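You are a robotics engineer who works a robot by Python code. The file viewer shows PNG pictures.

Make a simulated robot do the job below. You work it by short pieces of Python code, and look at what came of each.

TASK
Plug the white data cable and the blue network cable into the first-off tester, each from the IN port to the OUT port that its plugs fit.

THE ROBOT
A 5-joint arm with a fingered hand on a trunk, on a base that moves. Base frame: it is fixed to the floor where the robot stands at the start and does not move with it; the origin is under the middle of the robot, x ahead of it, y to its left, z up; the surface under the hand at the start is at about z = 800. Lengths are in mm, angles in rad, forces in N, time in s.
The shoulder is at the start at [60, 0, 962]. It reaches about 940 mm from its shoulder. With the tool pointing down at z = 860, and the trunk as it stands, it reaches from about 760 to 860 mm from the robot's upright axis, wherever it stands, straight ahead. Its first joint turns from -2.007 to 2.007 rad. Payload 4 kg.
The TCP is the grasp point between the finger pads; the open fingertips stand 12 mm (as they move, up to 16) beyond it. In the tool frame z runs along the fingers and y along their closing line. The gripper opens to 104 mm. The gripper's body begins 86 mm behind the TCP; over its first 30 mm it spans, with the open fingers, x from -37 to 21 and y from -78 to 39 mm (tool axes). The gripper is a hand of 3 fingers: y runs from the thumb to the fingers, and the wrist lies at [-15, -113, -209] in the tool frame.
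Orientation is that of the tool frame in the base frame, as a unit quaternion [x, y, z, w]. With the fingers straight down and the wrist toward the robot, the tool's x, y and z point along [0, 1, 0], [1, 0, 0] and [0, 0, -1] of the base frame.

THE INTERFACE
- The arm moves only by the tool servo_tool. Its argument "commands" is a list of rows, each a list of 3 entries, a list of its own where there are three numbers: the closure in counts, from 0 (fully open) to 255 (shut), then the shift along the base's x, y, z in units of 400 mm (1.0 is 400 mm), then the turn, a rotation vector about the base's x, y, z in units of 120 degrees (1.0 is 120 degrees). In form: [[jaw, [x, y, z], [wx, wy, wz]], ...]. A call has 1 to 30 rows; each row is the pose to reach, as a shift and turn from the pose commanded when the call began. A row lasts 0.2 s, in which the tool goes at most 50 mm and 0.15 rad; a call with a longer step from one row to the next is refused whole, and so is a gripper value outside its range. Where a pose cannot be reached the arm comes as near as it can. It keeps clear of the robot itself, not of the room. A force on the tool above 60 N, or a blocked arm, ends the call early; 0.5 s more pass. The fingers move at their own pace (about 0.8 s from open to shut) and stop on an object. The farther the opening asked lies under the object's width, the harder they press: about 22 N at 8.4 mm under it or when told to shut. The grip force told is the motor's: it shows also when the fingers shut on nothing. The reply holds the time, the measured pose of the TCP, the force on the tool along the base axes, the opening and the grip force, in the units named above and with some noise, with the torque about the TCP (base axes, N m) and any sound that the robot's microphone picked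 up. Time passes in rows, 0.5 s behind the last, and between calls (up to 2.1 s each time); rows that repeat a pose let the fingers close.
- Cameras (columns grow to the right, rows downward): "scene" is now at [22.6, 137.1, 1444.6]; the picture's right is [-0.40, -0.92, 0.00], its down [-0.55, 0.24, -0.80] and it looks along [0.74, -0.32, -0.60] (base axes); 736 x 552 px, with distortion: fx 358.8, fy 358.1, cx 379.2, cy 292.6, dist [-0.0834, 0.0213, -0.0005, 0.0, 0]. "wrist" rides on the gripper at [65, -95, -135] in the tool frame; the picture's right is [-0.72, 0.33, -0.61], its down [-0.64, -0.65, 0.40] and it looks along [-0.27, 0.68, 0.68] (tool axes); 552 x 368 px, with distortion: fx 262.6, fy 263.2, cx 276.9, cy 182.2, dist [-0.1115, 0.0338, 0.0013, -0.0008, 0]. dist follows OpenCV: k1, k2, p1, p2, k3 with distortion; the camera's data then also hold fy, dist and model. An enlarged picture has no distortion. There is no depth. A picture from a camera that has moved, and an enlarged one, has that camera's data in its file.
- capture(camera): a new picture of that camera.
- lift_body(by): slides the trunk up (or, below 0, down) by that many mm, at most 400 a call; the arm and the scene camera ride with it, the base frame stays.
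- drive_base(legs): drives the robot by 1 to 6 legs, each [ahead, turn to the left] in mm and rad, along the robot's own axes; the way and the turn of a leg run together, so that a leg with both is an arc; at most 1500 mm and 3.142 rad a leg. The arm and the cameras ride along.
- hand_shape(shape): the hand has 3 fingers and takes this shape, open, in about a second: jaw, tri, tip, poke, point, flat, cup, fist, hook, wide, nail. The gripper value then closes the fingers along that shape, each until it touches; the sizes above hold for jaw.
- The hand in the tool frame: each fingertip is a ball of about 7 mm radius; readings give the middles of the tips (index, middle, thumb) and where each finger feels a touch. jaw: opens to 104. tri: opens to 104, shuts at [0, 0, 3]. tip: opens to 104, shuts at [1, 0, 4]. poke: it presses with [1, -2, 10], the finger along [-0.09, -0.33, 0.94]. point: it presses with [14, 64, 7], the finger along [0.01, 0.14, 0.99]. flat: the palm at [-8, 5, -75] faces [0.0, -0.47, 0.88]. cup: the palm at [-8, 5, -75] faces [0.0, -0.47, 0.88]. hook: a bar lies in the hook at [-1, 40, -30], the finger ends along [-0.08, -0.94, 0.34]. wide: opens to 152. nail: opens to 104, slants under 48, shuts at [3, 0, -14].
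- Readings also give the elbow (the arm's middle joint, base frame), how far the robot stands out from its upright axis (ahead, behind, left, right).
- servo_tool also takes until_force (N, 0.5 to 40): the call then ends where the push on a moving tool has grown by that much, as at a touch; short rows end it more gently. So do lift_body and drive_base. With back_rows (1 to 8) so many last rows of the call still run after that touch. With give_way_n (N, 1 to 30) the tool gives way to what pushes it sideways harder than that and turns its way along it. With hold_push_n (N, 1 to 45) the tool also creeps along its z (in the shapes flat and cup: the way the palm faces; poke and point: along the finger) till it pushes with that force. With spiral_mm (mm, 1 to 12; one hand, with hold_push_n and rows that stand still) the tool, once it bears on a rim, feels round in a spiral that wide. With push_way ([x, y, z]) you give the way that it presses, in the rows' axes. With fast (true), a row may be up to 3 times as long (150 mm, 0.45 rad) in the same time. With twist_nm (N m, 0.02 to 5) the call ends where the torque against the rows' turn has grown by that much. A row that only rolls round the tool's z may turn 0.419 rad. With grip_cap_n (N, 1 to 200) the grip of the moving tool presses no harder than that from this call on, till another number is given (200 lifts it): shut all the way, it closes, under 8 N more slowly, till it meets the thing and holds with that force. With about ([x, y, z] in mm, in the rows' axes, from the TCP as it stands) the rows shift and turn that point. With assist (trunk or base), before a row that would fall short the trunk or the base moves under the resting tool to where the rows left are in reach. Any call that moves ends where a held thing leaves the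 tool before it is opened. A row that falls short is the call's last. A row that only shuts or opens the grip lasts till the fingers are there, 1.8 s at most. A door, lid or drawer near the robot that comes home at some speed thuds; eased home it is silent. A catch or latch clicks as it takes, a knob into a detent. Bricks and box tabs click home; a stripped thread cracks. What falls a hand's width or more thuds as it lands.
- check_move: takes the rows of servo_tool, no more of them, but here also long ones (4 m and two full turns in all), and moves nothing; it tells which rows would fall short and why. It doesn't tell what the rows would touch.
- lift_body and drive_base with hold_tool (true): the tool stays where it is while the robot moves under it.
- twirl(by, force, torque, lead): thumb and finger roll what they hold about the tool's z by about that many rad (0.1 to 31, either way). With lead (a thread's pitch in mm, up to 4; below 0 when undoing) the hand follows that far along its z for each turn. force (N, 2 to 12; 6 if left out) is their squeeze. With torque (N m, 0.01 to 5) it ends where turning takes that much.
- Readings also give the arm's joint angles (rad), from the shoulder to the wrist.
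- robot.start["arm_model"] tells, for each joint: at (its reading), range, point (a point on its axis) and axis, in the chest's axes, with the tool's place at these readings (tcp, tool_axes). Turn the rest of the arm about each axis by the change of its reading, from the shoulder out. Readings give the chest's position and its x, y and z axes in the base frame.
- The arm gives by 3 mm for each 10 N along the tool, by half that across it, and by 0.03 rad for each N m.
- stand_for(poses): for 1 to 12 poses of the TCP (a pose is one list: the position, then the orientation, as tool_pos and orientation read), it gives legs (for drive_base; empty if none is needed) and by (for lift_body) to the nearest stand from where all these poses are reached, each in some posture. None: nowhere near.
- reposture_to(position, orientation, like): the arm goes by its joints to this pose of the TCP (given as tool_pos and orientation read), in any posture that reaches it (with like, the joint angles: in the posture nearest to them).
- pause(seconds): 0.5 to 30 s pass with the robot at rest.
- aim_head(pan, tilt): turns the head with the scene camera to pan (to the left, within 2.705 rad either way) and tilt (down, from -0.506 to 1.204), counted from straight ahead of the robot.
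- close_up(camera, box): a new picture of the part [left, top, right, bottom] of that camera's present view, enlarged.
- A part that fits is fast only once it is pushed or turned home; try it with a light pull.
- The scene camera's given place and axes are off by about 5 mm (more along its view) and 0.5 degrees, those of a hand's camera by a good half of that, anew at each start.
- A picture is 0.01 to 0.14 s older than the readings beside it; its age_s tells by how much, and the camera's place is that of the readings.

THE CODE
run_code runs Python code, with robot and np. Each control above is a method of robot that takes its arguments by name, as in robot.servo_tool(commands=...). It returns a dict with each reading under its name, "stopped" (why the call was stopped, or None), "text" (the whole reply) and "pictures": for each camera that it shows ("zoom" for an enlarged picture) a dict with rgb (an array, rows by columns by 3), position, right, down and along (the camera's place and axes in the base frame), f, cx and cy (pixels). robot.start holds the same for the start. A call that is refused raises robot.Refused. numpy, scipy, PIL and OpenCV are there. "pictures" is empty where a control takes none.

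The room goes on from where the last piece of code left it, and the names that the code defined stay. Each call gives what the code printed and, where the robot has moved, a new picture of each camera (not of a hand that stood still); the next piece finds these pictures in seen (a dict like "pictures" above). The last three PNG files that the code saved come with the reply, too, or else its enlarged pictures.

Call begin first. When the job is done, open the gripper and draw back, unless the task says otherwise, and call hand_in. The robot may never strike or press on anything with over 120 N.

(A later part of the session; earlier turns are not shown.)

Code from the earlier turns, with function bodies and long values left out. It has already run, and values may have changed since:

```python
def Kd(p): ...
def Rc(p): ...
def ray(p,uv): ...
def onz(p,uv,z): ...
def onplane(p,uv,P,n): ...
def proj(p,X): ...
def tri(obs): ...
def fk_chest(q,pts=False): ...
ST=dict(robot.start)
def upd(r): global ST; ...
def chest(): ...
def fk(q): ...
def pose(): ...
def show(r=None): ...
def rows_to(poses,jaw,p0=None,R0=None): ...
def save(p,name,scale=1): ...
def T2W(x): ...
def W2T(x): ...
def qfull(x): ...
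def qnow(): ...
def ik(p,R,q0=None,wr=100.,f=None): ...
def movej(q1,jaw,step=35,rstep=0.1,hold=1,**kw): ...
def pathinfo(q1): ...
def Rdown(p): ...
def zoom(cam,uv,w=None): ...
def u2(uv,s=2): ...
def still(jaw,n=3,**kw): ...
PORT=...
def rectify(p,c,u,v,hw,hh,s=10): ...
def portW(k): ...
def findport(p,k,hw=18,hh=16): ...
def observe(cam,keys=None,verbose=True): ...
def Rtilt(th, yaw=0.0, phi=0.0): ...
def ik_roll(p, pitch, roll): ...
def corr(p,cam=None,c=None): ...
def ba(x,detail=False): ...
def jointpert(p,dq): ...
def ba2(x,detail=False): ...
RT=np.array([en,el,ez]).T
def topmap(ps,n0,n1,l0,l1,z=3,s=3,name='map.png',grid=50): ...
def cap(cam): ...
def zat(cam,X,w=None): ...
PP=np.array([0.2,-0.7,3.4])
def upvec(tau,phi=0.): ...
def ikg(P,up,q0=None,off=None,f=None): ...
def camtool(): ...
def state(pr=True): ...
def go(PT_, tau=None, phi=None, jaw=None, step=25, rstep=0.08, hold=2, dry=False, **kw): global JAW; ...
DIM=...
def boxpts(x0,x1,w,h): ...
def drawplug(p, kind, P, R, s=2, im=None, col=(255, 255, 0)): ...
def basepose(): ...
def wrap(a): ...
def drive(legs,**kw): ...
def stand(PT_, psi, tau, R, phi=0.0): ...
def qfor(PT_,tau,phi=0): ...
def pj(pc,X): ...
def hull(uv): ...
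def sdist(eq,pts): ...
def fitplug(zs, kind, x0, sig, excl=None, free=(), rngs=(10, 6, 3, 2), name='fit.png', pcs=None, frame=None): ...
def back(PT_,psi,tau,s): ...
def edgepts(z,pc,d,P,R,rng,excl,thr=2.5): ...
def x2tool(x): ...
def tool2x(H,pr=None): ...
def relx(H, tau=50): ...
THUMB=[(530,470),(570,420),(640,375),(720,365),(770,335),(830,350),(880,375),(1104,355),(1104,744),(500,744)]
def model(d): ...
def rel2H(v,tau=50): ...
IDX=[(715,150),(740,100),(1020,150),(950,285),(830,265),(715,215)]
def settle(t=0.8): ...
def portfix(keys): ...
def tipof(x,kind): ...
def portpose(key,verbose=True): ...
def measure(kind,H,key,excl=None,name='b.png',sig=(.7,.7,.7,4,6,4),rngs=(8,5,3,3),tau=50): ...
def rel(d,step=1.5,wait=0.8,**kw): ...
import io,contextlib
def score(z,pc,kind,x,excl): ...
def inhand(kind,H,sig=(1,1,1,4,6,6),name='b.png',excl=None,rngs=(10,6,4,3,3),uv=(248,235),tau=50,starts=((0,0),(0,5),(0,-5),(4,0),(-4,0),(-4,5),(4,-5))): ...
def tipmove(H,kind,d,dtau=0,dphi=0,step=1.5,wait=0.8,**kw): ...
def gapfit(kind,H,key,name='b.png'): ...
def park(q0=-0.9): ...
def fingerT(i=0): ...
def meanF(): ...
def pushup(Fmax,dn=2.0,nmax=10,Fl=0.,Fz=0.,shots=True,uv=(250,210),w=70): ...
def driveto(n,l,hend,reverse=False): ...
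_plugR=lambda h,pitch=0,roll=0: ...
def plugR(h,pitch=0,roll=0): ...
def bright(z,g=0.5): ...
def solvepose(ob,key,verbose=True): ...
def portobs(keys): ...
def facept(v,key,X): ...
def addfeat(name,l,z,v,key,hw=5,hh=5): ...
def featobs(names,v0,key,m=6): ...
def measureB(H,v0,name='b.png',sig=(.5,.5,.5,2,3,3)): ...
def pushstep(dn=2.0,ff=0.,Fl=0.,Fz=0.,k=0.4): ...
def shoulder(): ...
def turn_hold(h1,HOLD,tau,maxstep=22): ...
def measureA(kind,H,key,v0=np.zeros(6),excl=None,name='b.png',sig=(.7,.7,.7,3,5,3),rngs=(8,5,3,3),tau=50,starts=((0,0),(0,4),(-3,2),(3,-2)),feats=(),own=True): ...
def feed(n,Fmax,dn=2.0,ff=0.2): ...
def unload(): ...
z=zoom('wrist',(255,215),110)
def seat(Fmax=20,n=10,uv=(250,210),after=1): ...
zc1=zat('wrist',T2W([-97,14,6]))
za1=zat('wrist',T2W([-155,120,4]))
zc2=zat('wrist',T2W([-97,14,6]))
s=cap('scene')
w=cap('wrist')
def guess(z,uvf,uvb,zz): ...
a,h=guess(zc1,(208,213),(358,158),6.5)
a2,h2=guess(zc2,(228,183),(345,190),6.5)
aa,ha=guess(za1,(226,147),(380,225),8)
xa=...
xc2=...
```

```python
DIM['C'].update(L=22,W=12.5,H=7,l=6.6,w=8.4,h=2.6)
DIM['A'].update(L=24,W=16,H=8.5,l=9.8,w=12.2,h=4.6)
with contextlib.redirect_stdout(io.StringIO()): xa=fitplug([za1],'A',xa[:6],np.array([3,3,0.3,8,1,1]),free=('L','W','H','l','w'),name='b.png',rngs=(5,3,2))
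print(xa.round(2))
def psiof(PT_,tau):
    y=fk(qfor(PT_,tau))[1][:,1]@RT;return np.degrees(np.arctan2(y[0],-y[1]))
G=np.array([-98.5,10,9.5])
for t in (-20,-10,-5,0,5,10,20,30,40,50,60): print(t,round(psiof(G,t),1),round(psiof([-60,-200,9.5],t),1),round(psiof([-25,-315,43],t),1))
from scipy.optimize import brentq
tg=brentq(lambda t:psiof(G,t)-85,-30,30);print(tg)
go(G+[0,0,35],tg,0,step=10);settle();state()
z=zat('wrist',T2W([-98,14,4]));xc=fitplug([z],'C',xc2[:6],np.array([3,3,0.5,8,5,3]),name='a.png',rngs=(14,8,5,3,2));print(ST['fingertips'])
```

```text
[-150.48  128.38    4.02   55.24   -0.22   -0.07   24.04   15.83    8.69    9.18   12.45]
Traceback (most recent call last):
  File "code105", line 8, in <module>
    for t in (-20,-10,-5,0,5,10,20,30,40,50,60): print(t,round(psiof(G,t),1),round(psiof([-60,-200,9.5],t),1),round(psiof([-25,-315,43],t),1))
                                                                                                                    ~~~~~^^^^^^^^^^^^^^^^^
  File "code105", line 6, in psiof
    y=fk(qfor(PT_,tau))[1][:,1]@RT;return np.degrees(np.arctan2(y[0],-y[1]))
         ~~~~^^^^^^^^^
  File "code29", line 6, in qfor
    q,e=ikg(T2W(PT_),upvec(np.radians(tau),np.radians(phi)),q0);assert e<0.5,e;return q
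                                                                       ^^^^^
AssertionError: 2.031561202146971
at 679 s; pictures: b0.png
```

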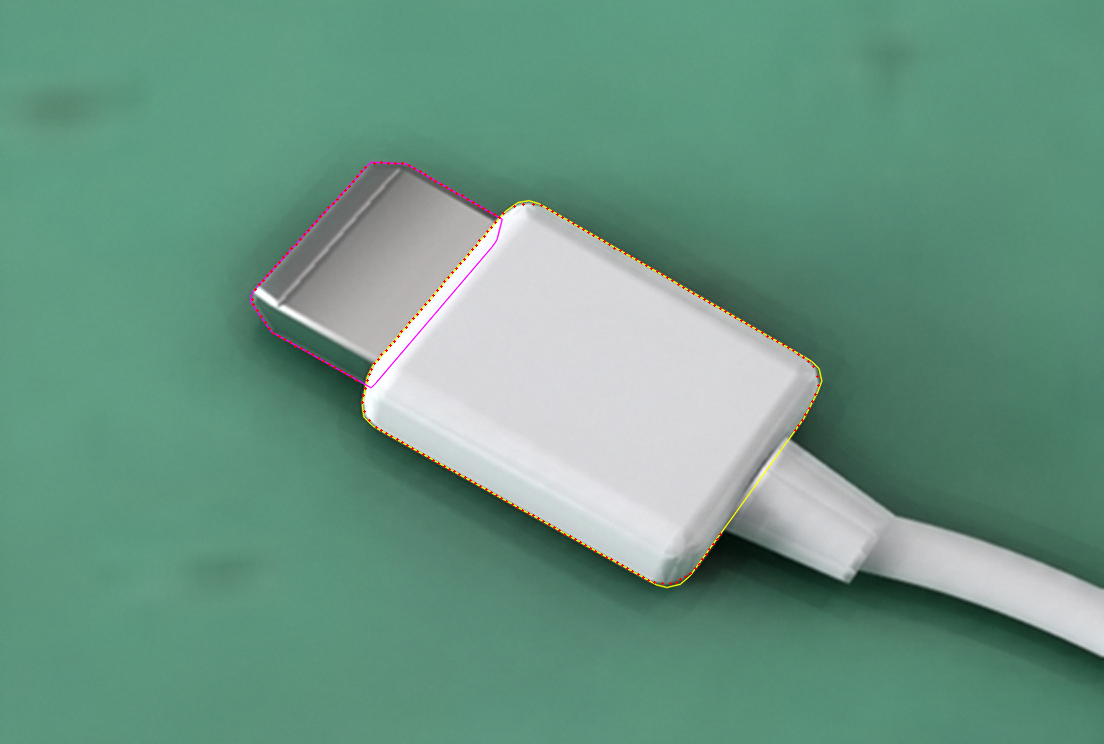

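```python
DIM['A'].update(L=24,W=16,H=8.6,l=9.2,w=12.3,h=4.6)
def psiof(PT_,tau):
    try: y=fk(qfor(PT_,tau))[1][:,1]@RT
    except AssertionError: return np.nan
    return np.degrees(np.arctan2(y[0],-y[1]))
for t in (-20,-10,-5,0,5,10,20,30,40,50,60): print(t,round(psiof(G,t),1),round(psiof([-60,-200,9.5],t),1),round(psiof([-25,-315,43],t),1))
from scipy.optimize import brentq
tg=brentq(lambda t:psiof(G,t)-85,-20,30);print(tg)
go(G+[0,0,35],tg,0,step=10);settle();state()
z=zat('wrist',T2W([-98,14,4]));xc=fitplug([z],'C',xc2[:6],np.array([3,3,0.5,8,5,3]),name='a.png',rngs=(14,8,5,3,2));print(ST['fingertips'])
```

```text
-20 93.8 79.1 nan
-10 81.4 66.9 nan
-5 74.4 60.0 nan
0 67.3 53.0 nan
5 60.2 46.0 nan
10 53.3 39.2 nan
20 41.2 27.2 22.4
30 31.6 17.7 13.0
40 24.4 10.6 5.9
50 19.3 5.5 0.8
60 15.8 2.0 -2.7
-12.75381648980481
pinch [-96.74  10.4   44.73] tau -12.9 phi -0.1 psi 85.5 F [ 0.6 -0.2  0.1] gap 22.8 grip 0.1 stop None
fit [-96.96  23.56   3.76  85.71  -4.68  -3.73] sd [0.15 0.14 0.27 0.27 0.46 1.4 ] med res 0.46 161
[[-0.2, 19.8, 4.3], [-8.0, -3.7, -47.2], [0.3, -20.3, 2.4]]
at 683 s; pictures: scene, wrist, a0.png
```

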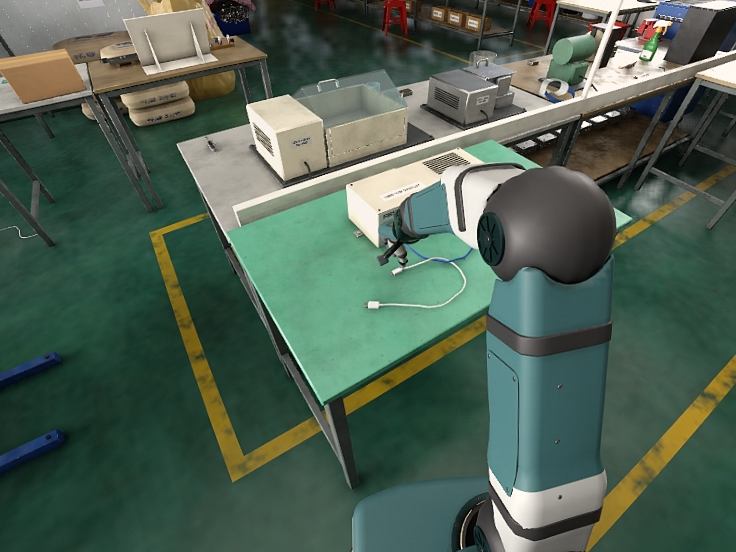

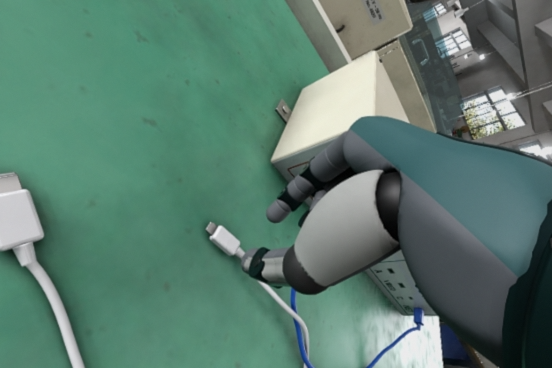

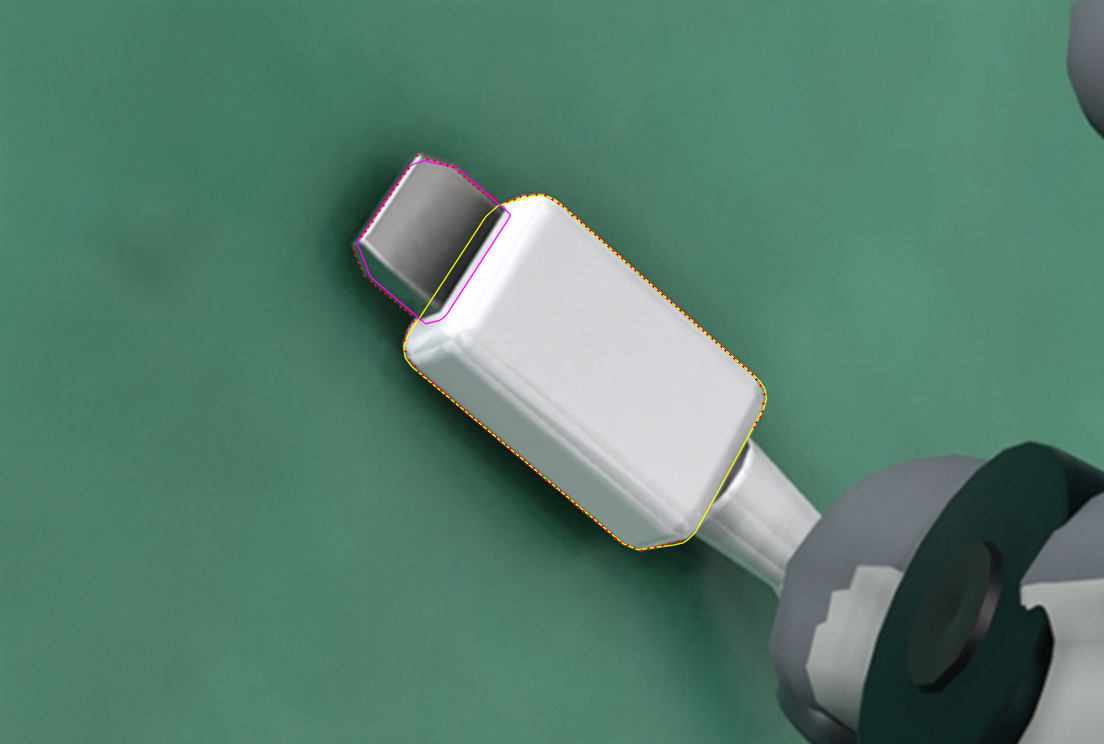

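```python
zc3=z
with contextlib.redirect_stdout(io.StringIO()): pass
for zz,x0 in ((zc3,xc),(zc2,xc2[:6]),(zc1,[-97.42,24.93,3.35,85.07,-5.31,-0.82])):
    fitplug([zz],'C',x0,np.array([3,3,0.3,8,3,1]),free=('H','W','l','w','t','ty','h'),name=None,rngs=(5,3,2))
hd=np.array([np.cos(np.radians(xc[3])),np.sin(np.radians(xc[3]))])
G=np.r_[xc[:2]-13.5*hd,14]
go(G,tg,0,step=5);settle();state()
z=zoom('wrist',(248,235),92);xc=fitplug([z],'C',xc[:6],np.array([3,3,0.5,8,5,3]),name='a.png',rngs=(14,8,5,3,2),excl=[[(560,420),(1104,300),(1104,744),(500,744)]])
```

```text
fit [-96.98  23.78   3.76  85.13  -5.84  -3.53   7.1   12.43   6.29   8.54   0.18   0.86   2.88] sd [0.16 0.17 0.29 0.32 0.6  0.88 0.18 0.09 0.18 0.26 0.54 0.18 0.56] med res 0.35 163
fit [-97.25  23.8    3.34  85.21  -5.96  -2.52   6.99  12.39   6.43   8.59   0.4    0.79   2.54] sd [0.19 0.19 0.3  0.51 0.81 0.96 0.27 0.15 0.22 0.32 0.58 0.29 0.58] med res 0.4 116
fit [-97.46  24.99   3.42  84.32  -7.71  -0.84   7.4   12.43   6.61   8.5    0.15   0.83   2.45] sd [0.09 0.05 0.29 0.33 1.   0.97 0.51 0.16 0.08 0.21 0.57 0.21 0.64] med res 0.36 181
pinch [-98.85   9.88  14.39] tau -13.0 phi 0.0 psi 85.5 F [-0.5 -0.6 -0.2] gap 22.8 grip 0.0 stop None
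Traceback (most recent call last):
  File "code107", line 8, in <module>
    z=zoom('wrist',(248,235),92);xc=fitplug([z],'C',xc[:6],np.array([3,3,0.5,8,5,3]),name='a.png',rngs=(14,8,5,3,2),excl=[[(560,420),(1104,300),(1104,744),(500,744)]])
                                    ~~~~~~~^^^^^^^^^^^^^^^^^^^^^^^^^^^^^^^^^^^^^^^^^^^^^^^^^^^^^^^^^^^^^^^^^^^^^^^^^^^^^^^^^^^^^^^^^^^^^^^^^^^^^^^^^^^^^^^^^^^^^^^^^^^^
  File "code30", line 49, in fitplug
    dd,P,R=un(x);E=[edgepts(z,pc,dd,P,R,rng,ex) for z,pc,ex in zip(zs,pcs,excl)]
                    ~~~~~~~^^^^^^^^^^^^^^^^^^^^
  File "code31", line 16, in edgepts
    for poly in excl or []: ok&=np.array([cv2.pointPolygonTest(np.array(poly,'f4')/2,(float(u),float(v)),False)<0 for u,v in pts])
                                          ~~~~~~~~~~~~~~~~~~~~^^^^^^^^^^^^^^^^^^^^^^^^^^^^^^^^^^^^^^^^^^^^^^^^^
cv2.error: OpenCV(4.12.0) /io/opencv/modules/imgproc/src/geometry.cpp:105: error: (-215:Assertion failed) total >= 0 && (depth == CV_32S || depth == CV_32F) in function 'pointPolygonTest'
at 685 s; pictures: scene, wrist, 1549_zoom.png
```

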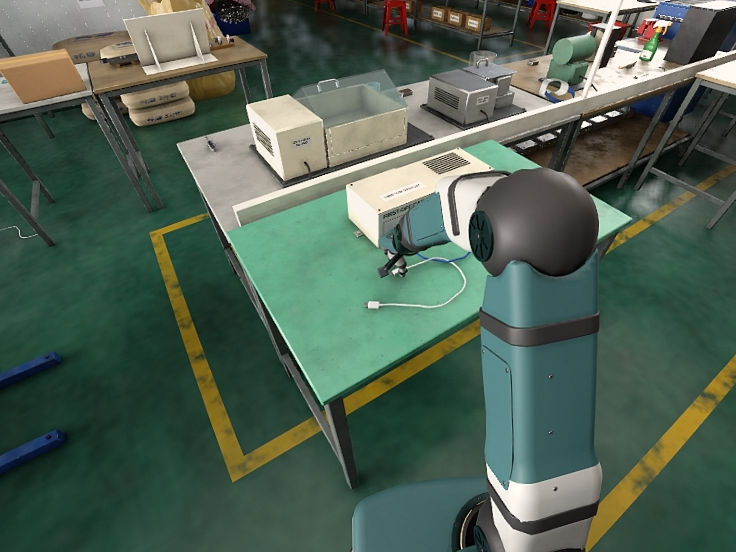

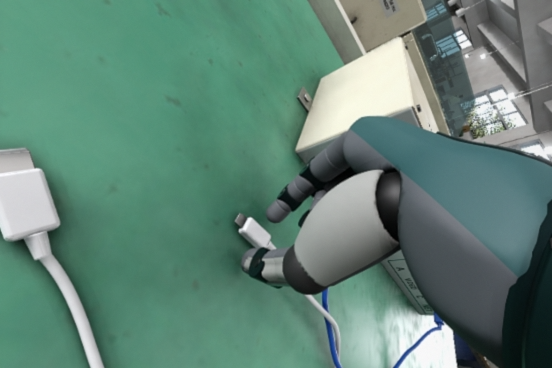

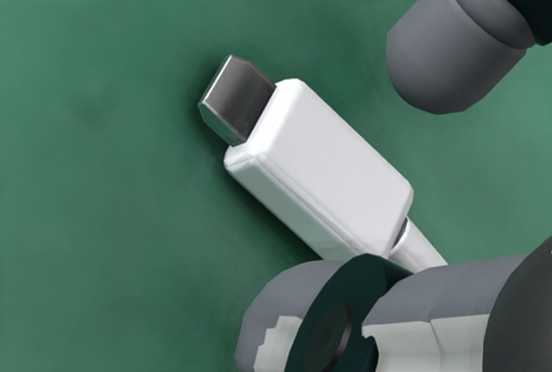

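```python
DIM['C'].update(L=22,W=12.4,H=7.1,l=6.5,w=8.5,h=2.6,t=0.3,ty=0.85)
TH2=[(480,640),(560,520),(740,490),(1104,470),(1104,744),(450,744)]
xc=fitplug([z],'C',xc[:6],np.array([3,3,0.5,8,5,3]),name=None,rngs=(14,8,5,3,2),excl=[[TH2]])
hd=np.array([np.cos(np.radians(xc[3])),np.sin(np.radians(xc[3]))])
G=np.r_[xc[:2]-13.5*hd,12];P,_,_,_=state();print(G-P)
rel(np.r_[(G-P)[:2],-2],step=1.5)
rel([0,0,-6],step=0.7,until_force=1.5)
z=zoom('wrist',(248,235),92);xc=fitplug([z],'C',xc[:6],np.array([3,3,1,8,5,3]),name='a.png',rngs=(14,8,5,3,2),excl=[[TH2]])
print(fingerT(0),fingerT(2))
```

```text
fit [-97.22  22.73   3.66  84.48  -6.79  -5.63] sd [0.19 0.18 0.28 0.27 0.36 1.22] med res 0.47 161
pinch [-98.85   9.88  14.39] tau -13.0 phi 0.0 psi 85.5 F [-0.5 -0.6 -0.2] gap 22.8 grip 0.0 stop None
[ 0.326 -0.585 -2.393]
pinch [-99.44   9.36  13.86] tau -12.7 phi 0.1 psi 85.1 F [-0.8  0.4  0. ] gap 22.8 grip 0.0 stop None
   mean F [-0.12  0.04 -0.13] torque [0.01, 0.02, 0.03] touch [[-4.3, 20.0, 11.2], None, None]
STOP stopped in row 6: the force on the tool changed by as much as was asked; the commanded pose now lies on the row's line, as far along as the tool got
pinch [-98.4    9.07  11.07] tau -12.8 phi 0.1 psi 85.2 F [-1.5  0.3  0.9] gap 22.8 grip 0.0 stop None
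   mean F [-0.1  -0.01  0.49] torque [0.0, 0.0, 0.02] touch [[3.1, 21.3, 12.4], None, None]
fit [-96.9   21.52   3.87  84.42  -6.84  -6.78] sd [0.2  0.19 0.29 0.28 0.37 1.27] med res 0.47 161
[-78.024   6.752  10.304] [-117.906   11.038   12.01 ]
at 690 s; pictures: scene, wrist, a0.png
```

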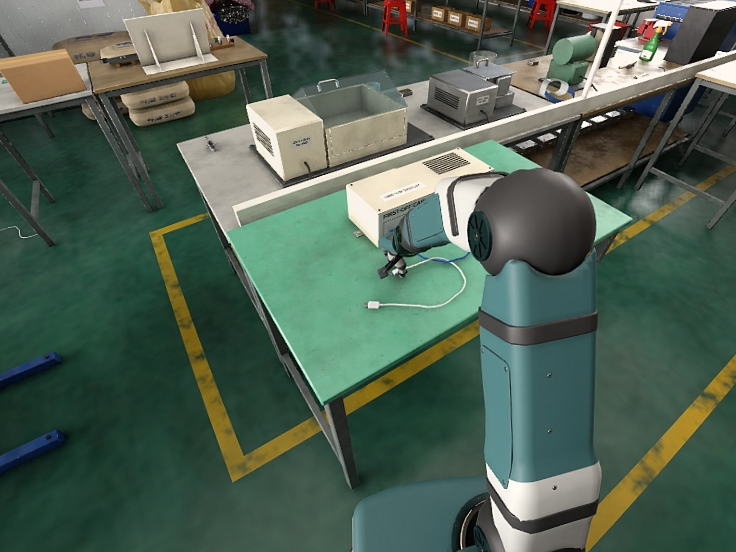

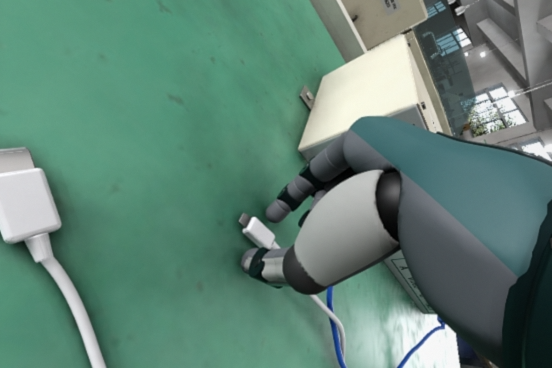

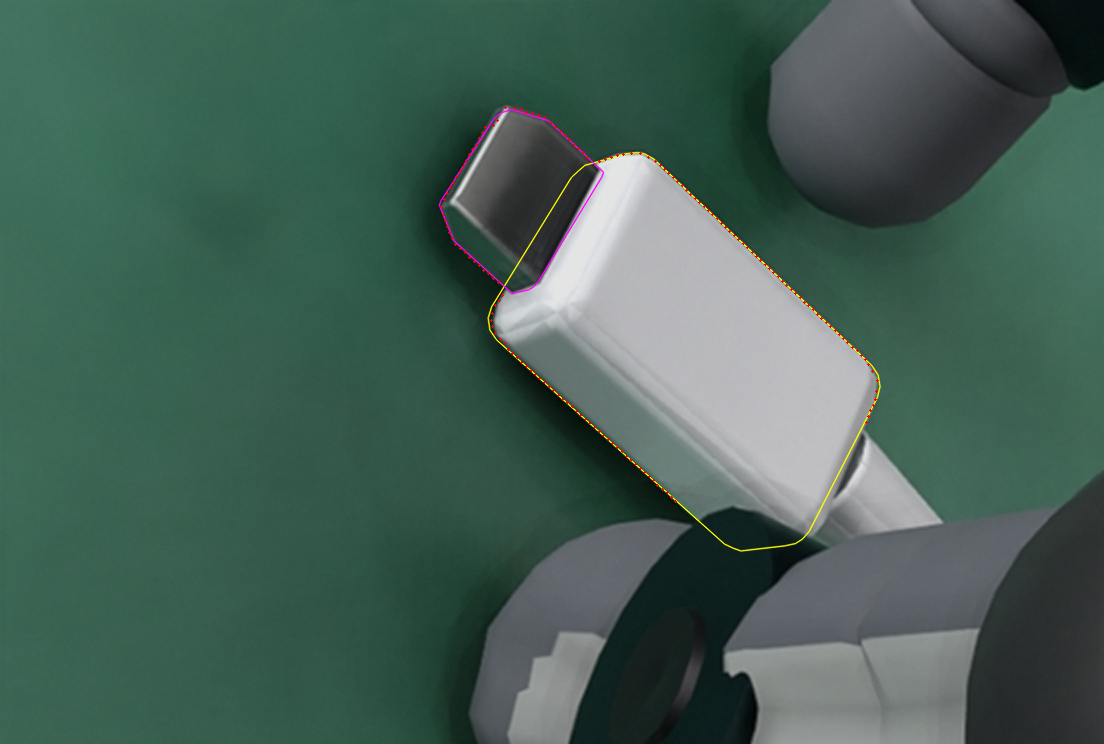

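```python
rel([0.8,0,-2.0],step=0.7)
JAW=255;still(255,8,grip_cap_n=4);settle();state();print(ST['fingertips'],ST['touch'],meanF())
z=zoom('wrist',(248,235),92);xc=fitplug([z],'C',xc[:6],np.array([3,3,2,8,5,6]),name='a.png',rngs=(14,8,5,3,2),excl=[[THUMB,IDX]])
print(fingerT(0),fingerT(2));H=x2tool(xc);print(relx(H,tg))
```

```text
pinch [-97.46   8.6   10.85] tau -12.8 phi -0.0 psi 85.2 F [-0.5  0.4  3.8] gap 23.9 grip 0.0 stop None
   mean F [-0.7   0.64  4.46] torque [0.08, 0.04, -0.03] touch [[3.1, 21.2, 11.9], None, [2.6, -23.3, 11.8]]
pinch [-97.49   8.9   10.71] tau -12.7 phi 0.2 psi 85.2 F [ 0.9 -0.7  4.1] gap 8.2 grip 4.2 stop None
[[1.4, 11.4, 4.6], [-8.1, -2.7, -54.6], [0.1, -11.6, 3.1]] [[2.2, 10.0, 7.7], None, [0.3, -8.1, 4.5]] [ 0.598 -0.198  4.41 ]
fit [-94.54  22.47   3.06  83.24  -6.82  -4.85] sd [0.33 0.3  0.46 0.42 0.51 1.38] med res 0.54 124
[-85.349   8.788   9.32 ] [-108.352    9.786   10.992]
[13.764 -1.775 -7.659 -1.915 -6.835 -4.659]
at 695 s; pictures: scene, wrist, a0.png
```

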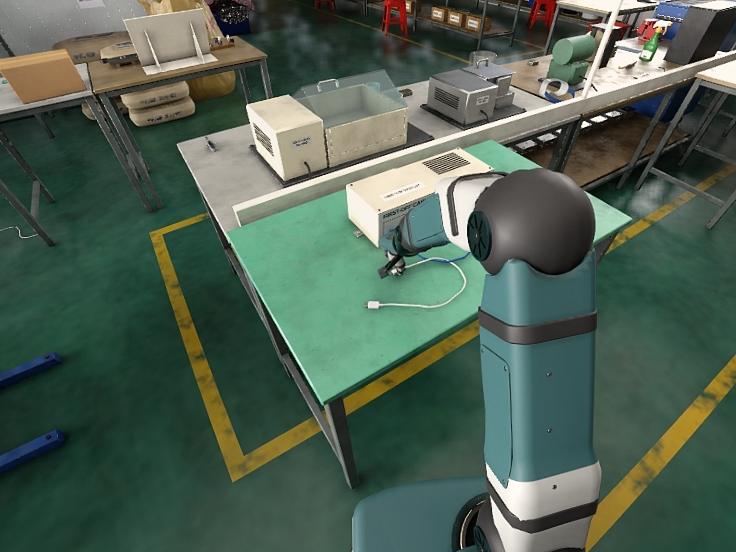

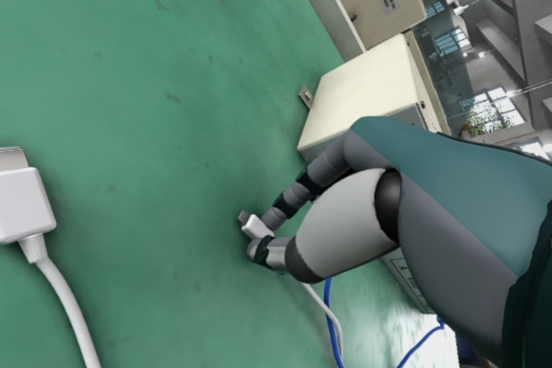

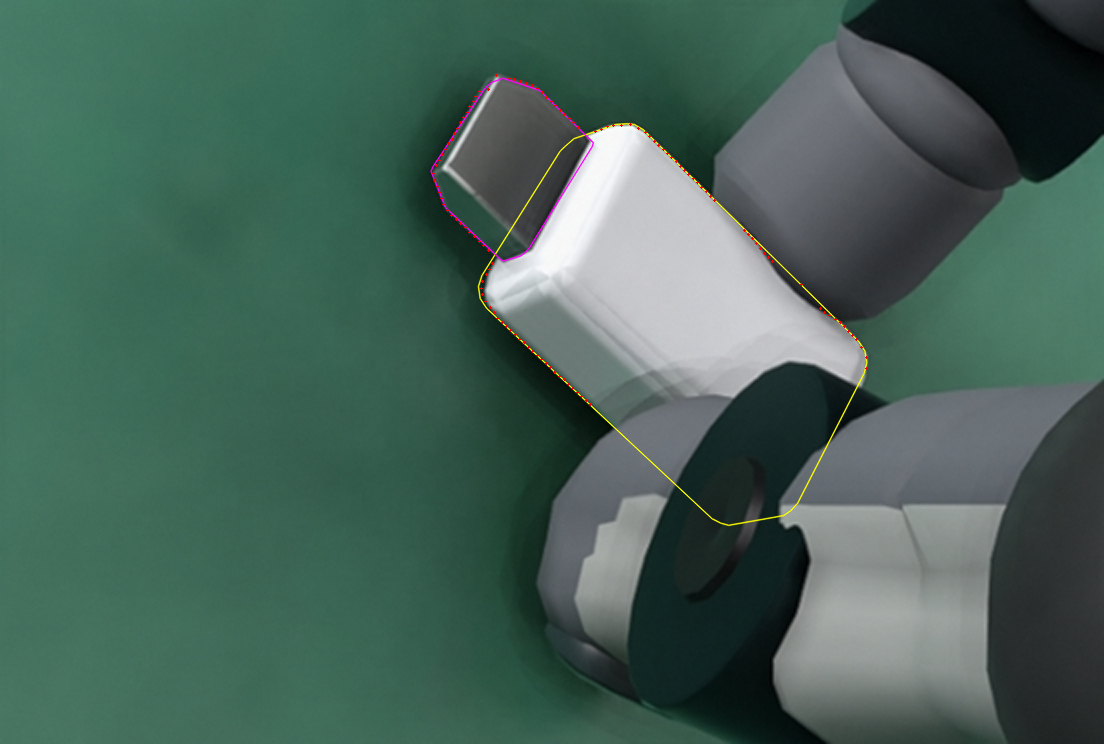

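```python
r=rel([0,0,8],step=1.5);print(ST['fingertips'])
H,xc,z=inhand('C',H,sig=(1,1,2,4,6,6),tau=tg,excl=[THUMB,IDX],name='a.png')
settle(3);state()
H,xc,z=inhand('C',H,sig=(1,1,2,4,6,6),tau=tg,excl=[THUMB,IDX],name='b.png');print(xc)
```

```text
pinch [-98.28   9.04  17.09] tau -12.7 phi 0.0 psi 85.1 F [ 0.4 -0.1 -0.7] gap 7.8 grip 3.7 stop None
   mean F [0.   0.11 0.16] torque [0.01, 0.02, 0.01] touch [[1.5, 7.0, 3.6], None, [-0.4, -6.0, 4.3]]
[[1.4, 11.4, 4.6], [-7.3, -4.4, -55.0], [-0.8, -12.9, 2.2]]
fit [-96.15  22.56   9.07  86.01  -6.83  -5.68] sd [0.16 0.15 0.23 0.38 0.49 1.05] med res 0.44 137
in hand [13.66 -0.96 -8.02  0.88 -6.89 -5.73] scores [91, 91, 91, 91, 90, 90, 90]
pinch [-98.32   9.13  17.09] tau -12.7 phi 0.0 psi 85.1 F [-0.4  0.5 -0.8] gap 7.8 grip 2.7 stop None
fit [-96.15  22.61   9.01  85.98  -6.84  -5.96] sd [0.16 0.15 0.23 0.37 0.48 1.06] med res 0.42 137
in hand [13.59 -1.04 -8.12  0.8  -6.96 -5.96] scores [93, 92, 92, 91, 91, 91, 91]
[-96.118  22.584   8.973  85.877  -6.94   -5.97 ]
at 700 s; pictures: scene, wrist, a0.png, b0.png
```

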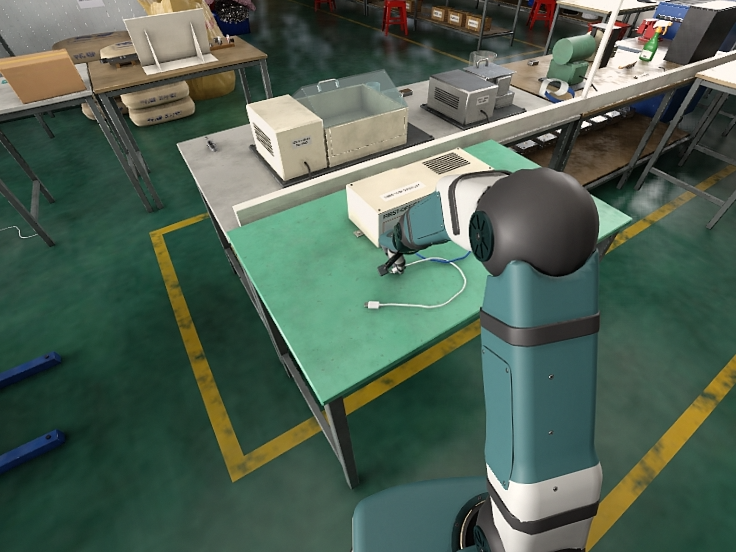

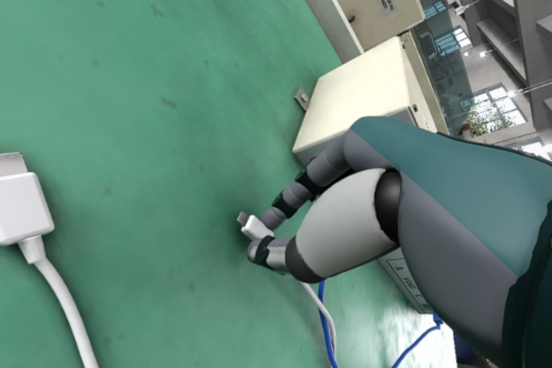

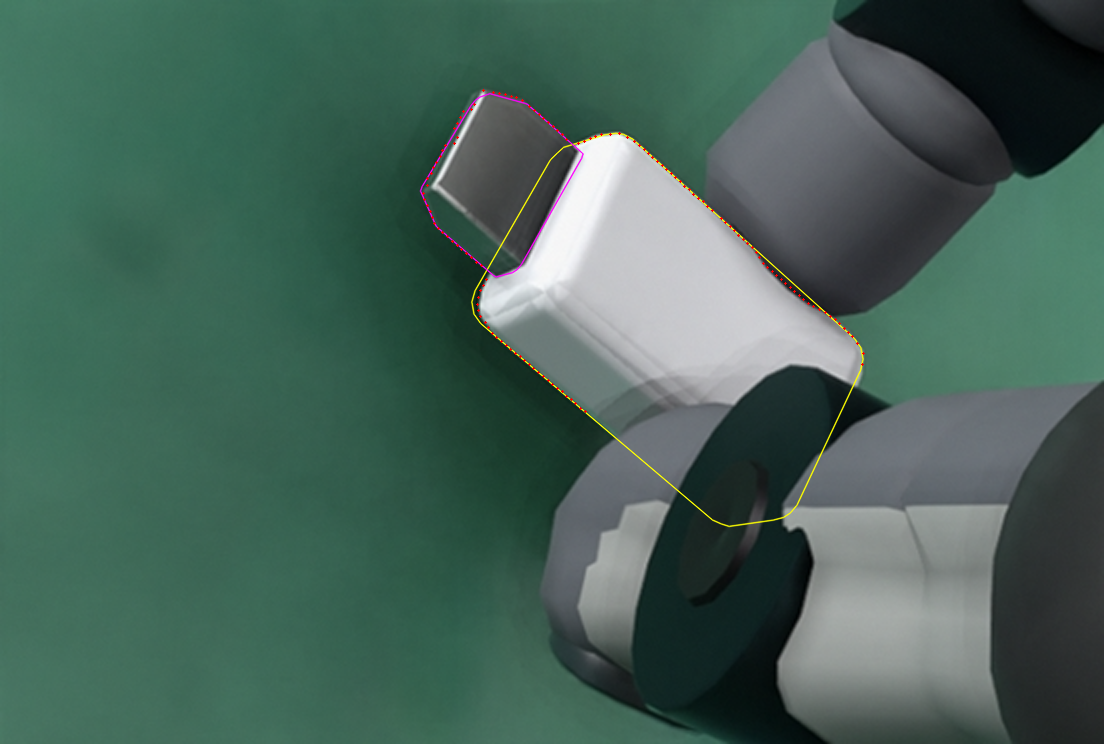

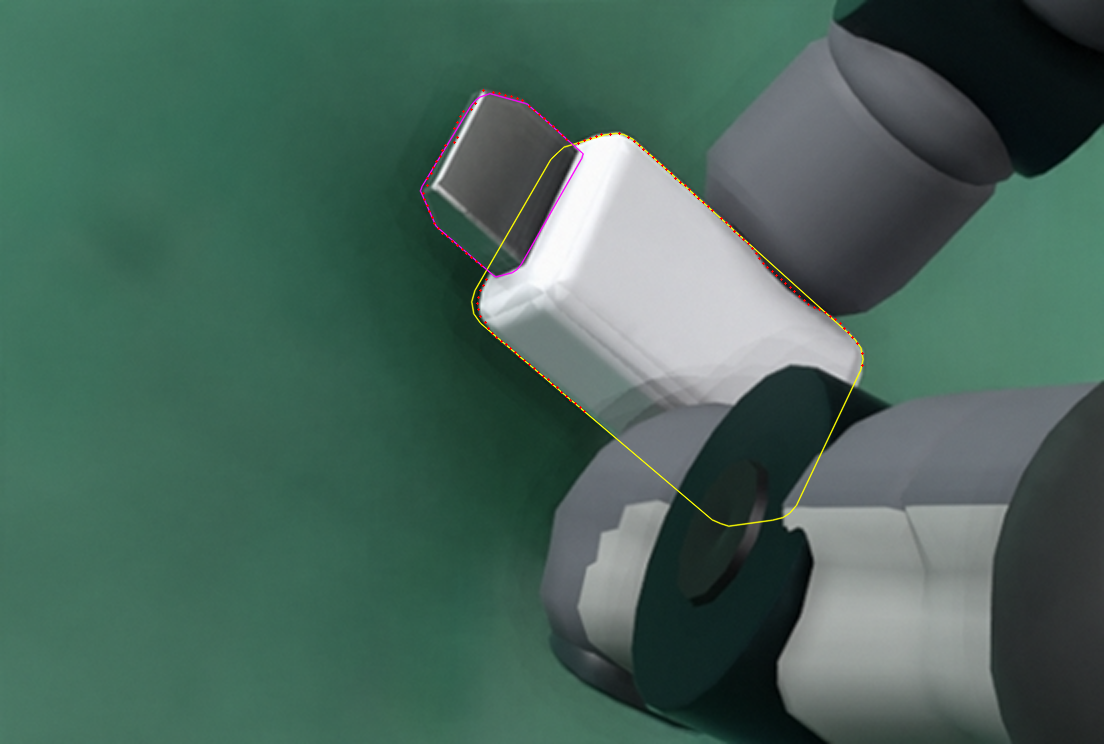

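```python
ims=[]
for t in (0,12,25,38,50):
    go([-100,5,12.5],t,0,step=3,rstep=0.04);settle(0.5);state();ims.append(zoom('wrist',(248,235),92)['rgb'])
    if ST['finger_gap']<4: break
while len(ims)%2: ims.append(ims[0]*0)
save(np.vstack([np.hstack(ims[i:i+2]) for i in range(0,len(ims),2)]),'a.png')
```

```text
pinch [-99.89   5.4   11.42] tau -0.0 phi 0.1 psi 66.9 F [0.1 0.4 0.5] gap 9.2 grip 2.5 stop None
pinch [-100.08    5.71   12.23] tau 12.0 phi -0.2 psi 50.2 F [-0.9  0.5 -0.2] gap 9.2 grip 3.0 stop None
pinch [-100.25    5.24   12.61] tau 25.0 phi 0.3 psi 35.7 F [-0.6 -0.8 -0.2] gap 7.7 grip 2.7 stop None
pinch [-100.07    5.44   12.8 ] tau 38.1 phi -0.3 psi 25.0 F [-0.2  0.   1. ] gap 7.7 grip 3.1 stop None
pinch [-97.88   3.49  11.92] tau 50.0 phi 0.2 psi 18.9 F [-0.5 -0.3 -0.6] gap 6.0 grip 2.4 stop None
at 722 s; pictures: scene, wrist, a.png
```

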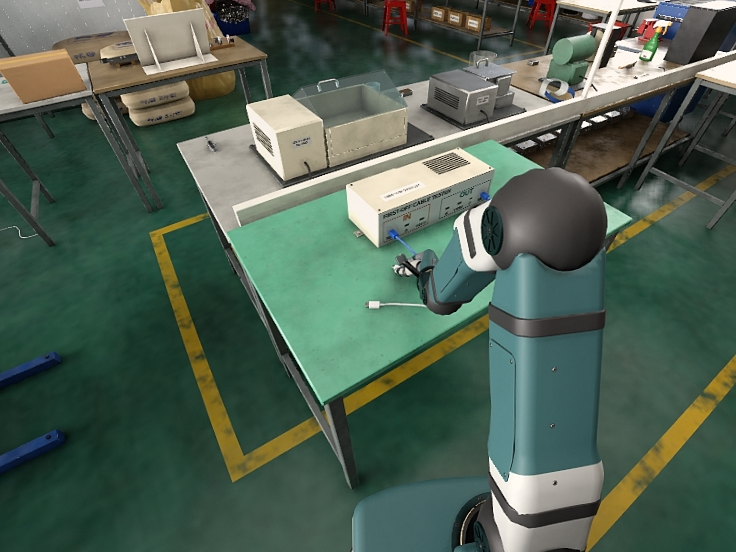

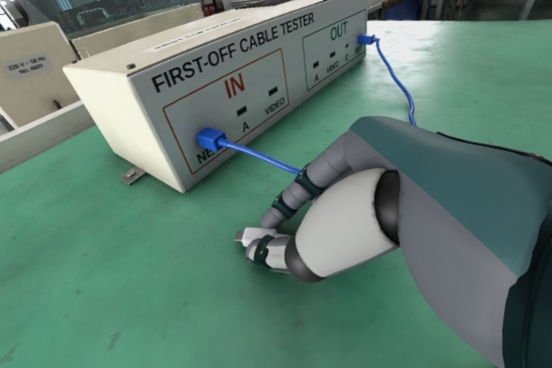

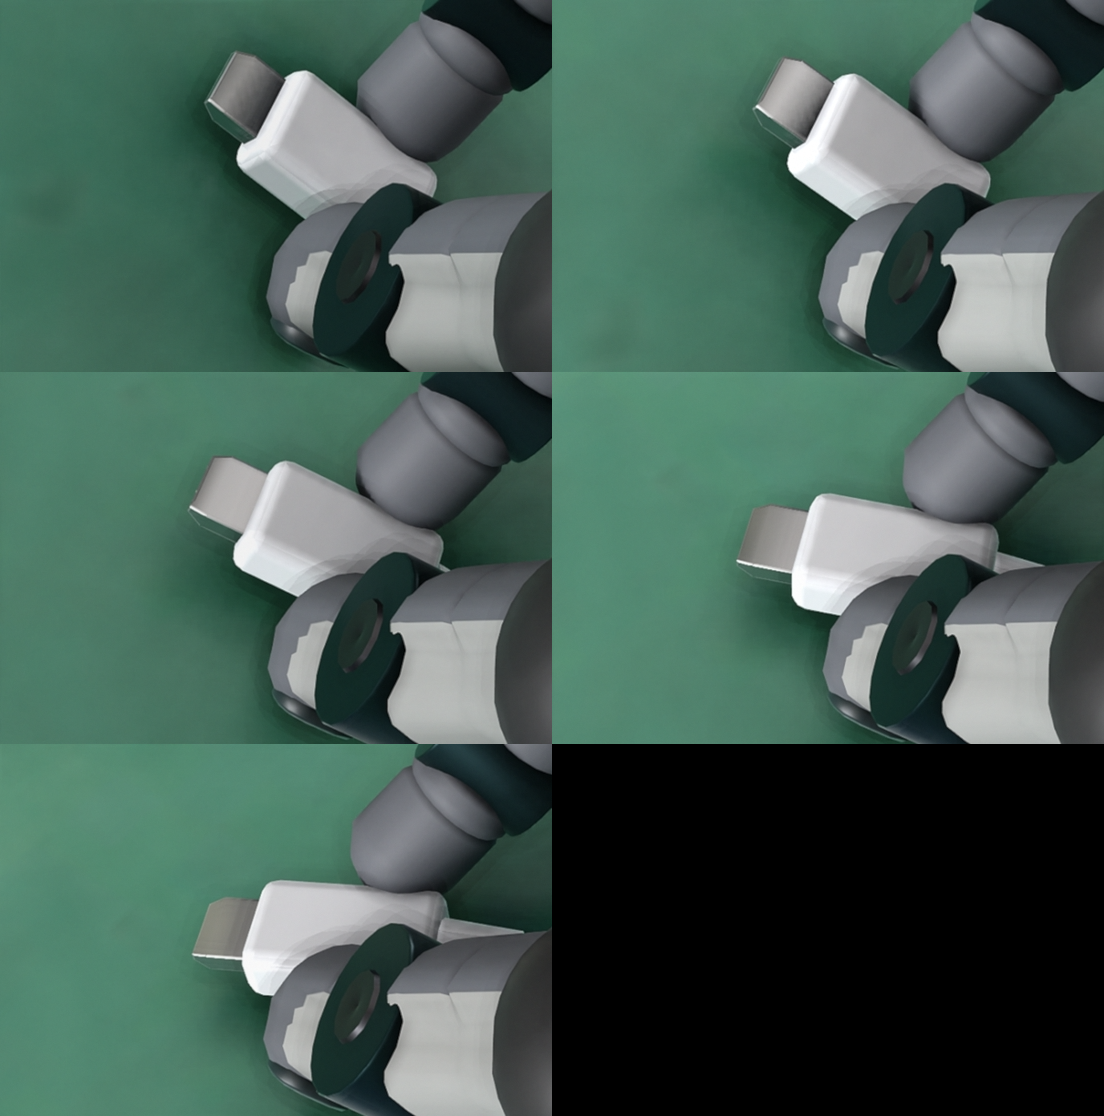

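```python
H=rel2H([15,-1,-6,0,10,0],50)
H,xc,z=inhand('C',H,sig=(3,2,2,6,10,8),tau=50,excl=[THUMB,IDX],name='a.png',rngs=(16,10,6,4,3,3));print(xc,ST['fingertips'],ST['touch'])
s=zat('scene',T2W([-130,-40,5]),200);save(s,'b.png',1.5)
```

```text
fit [-84.31  11.79   8.63  26.3   -3.89  -4.81] sd [0.25 0.15 0.32 0.38 0.4  0.81] med res 0.51 141
in hand [15.59  3.38 -3.4   7.35 -3.91 -4.59] scores [97, 96, 96, 95, 94, 36, 36]
[-84.221  11.718   8.503  26.245  -3.978  -4.829] [[1.4, 11.4, 4.6], [-9.0, -4.5, -52.4], [0.0, -12.6, 2.5]] [[0.6, 6.4, 3.6], None, [1.0, -7.1, 4.6]]
at 724 s; pictures: a0.png, b.png
```

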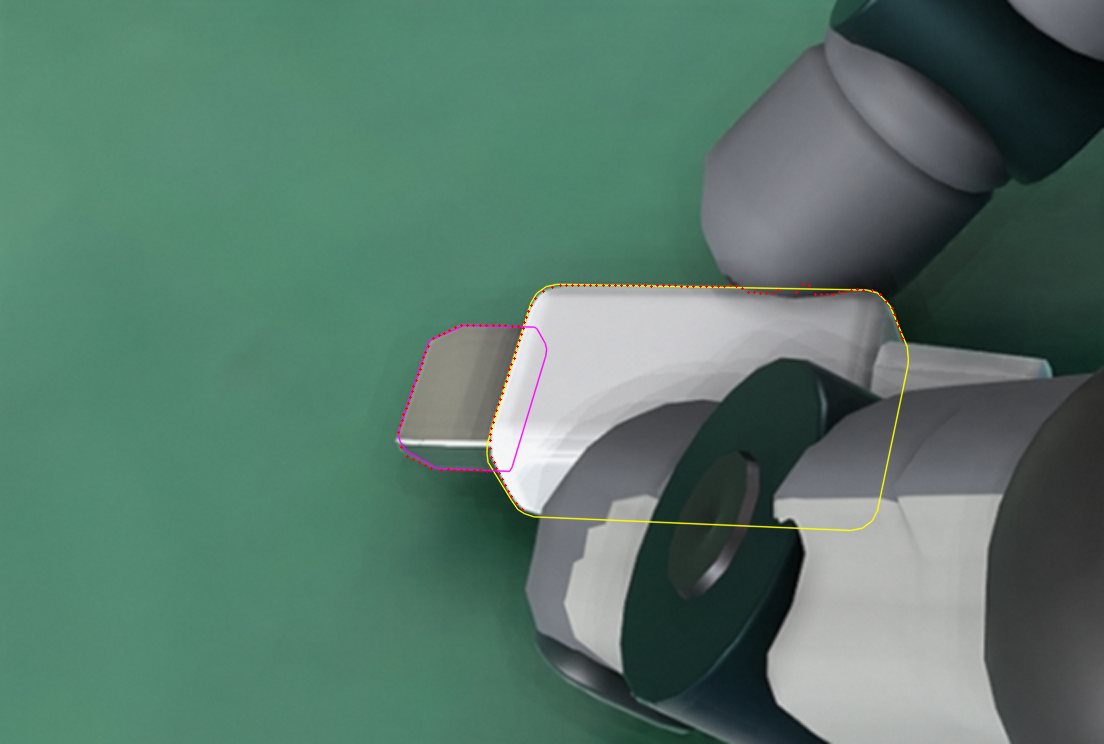

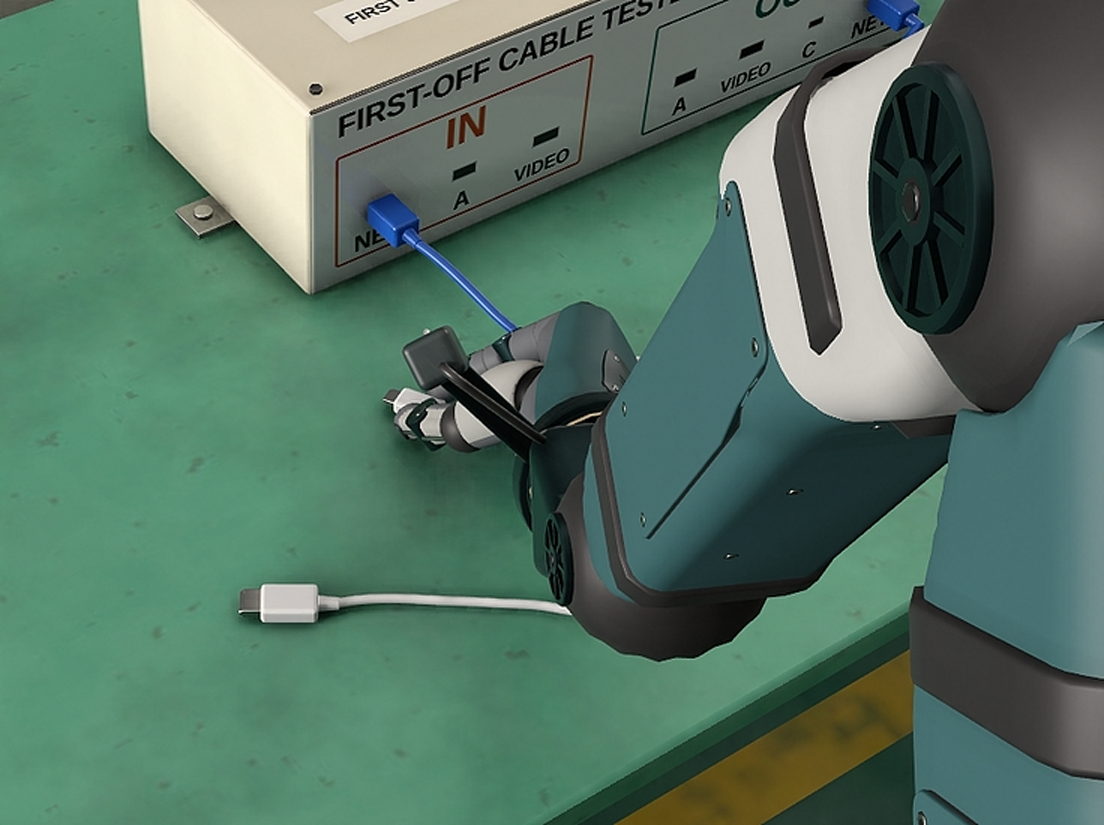

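```python
go([-105,-10,45],50,0,step=4);settle();state()
w=cap('wrist');s=zat('scene',T2W([-130,-80,5]),200);save(s,'b.png',1.5);save(w,'a.png',2)
save(zoom('wrist',(248,235),92),'c.png')
```

```text
pinch [-106.79   -9.11   45.61] tau 49.9 phi 0.1 psi 17.3 F [ 0.5 -0.3 -0.7] gap 8.4 grip 3.1 stop None
at 727 s; pictures: scene, wrist, b.png, a.png, c.png
```

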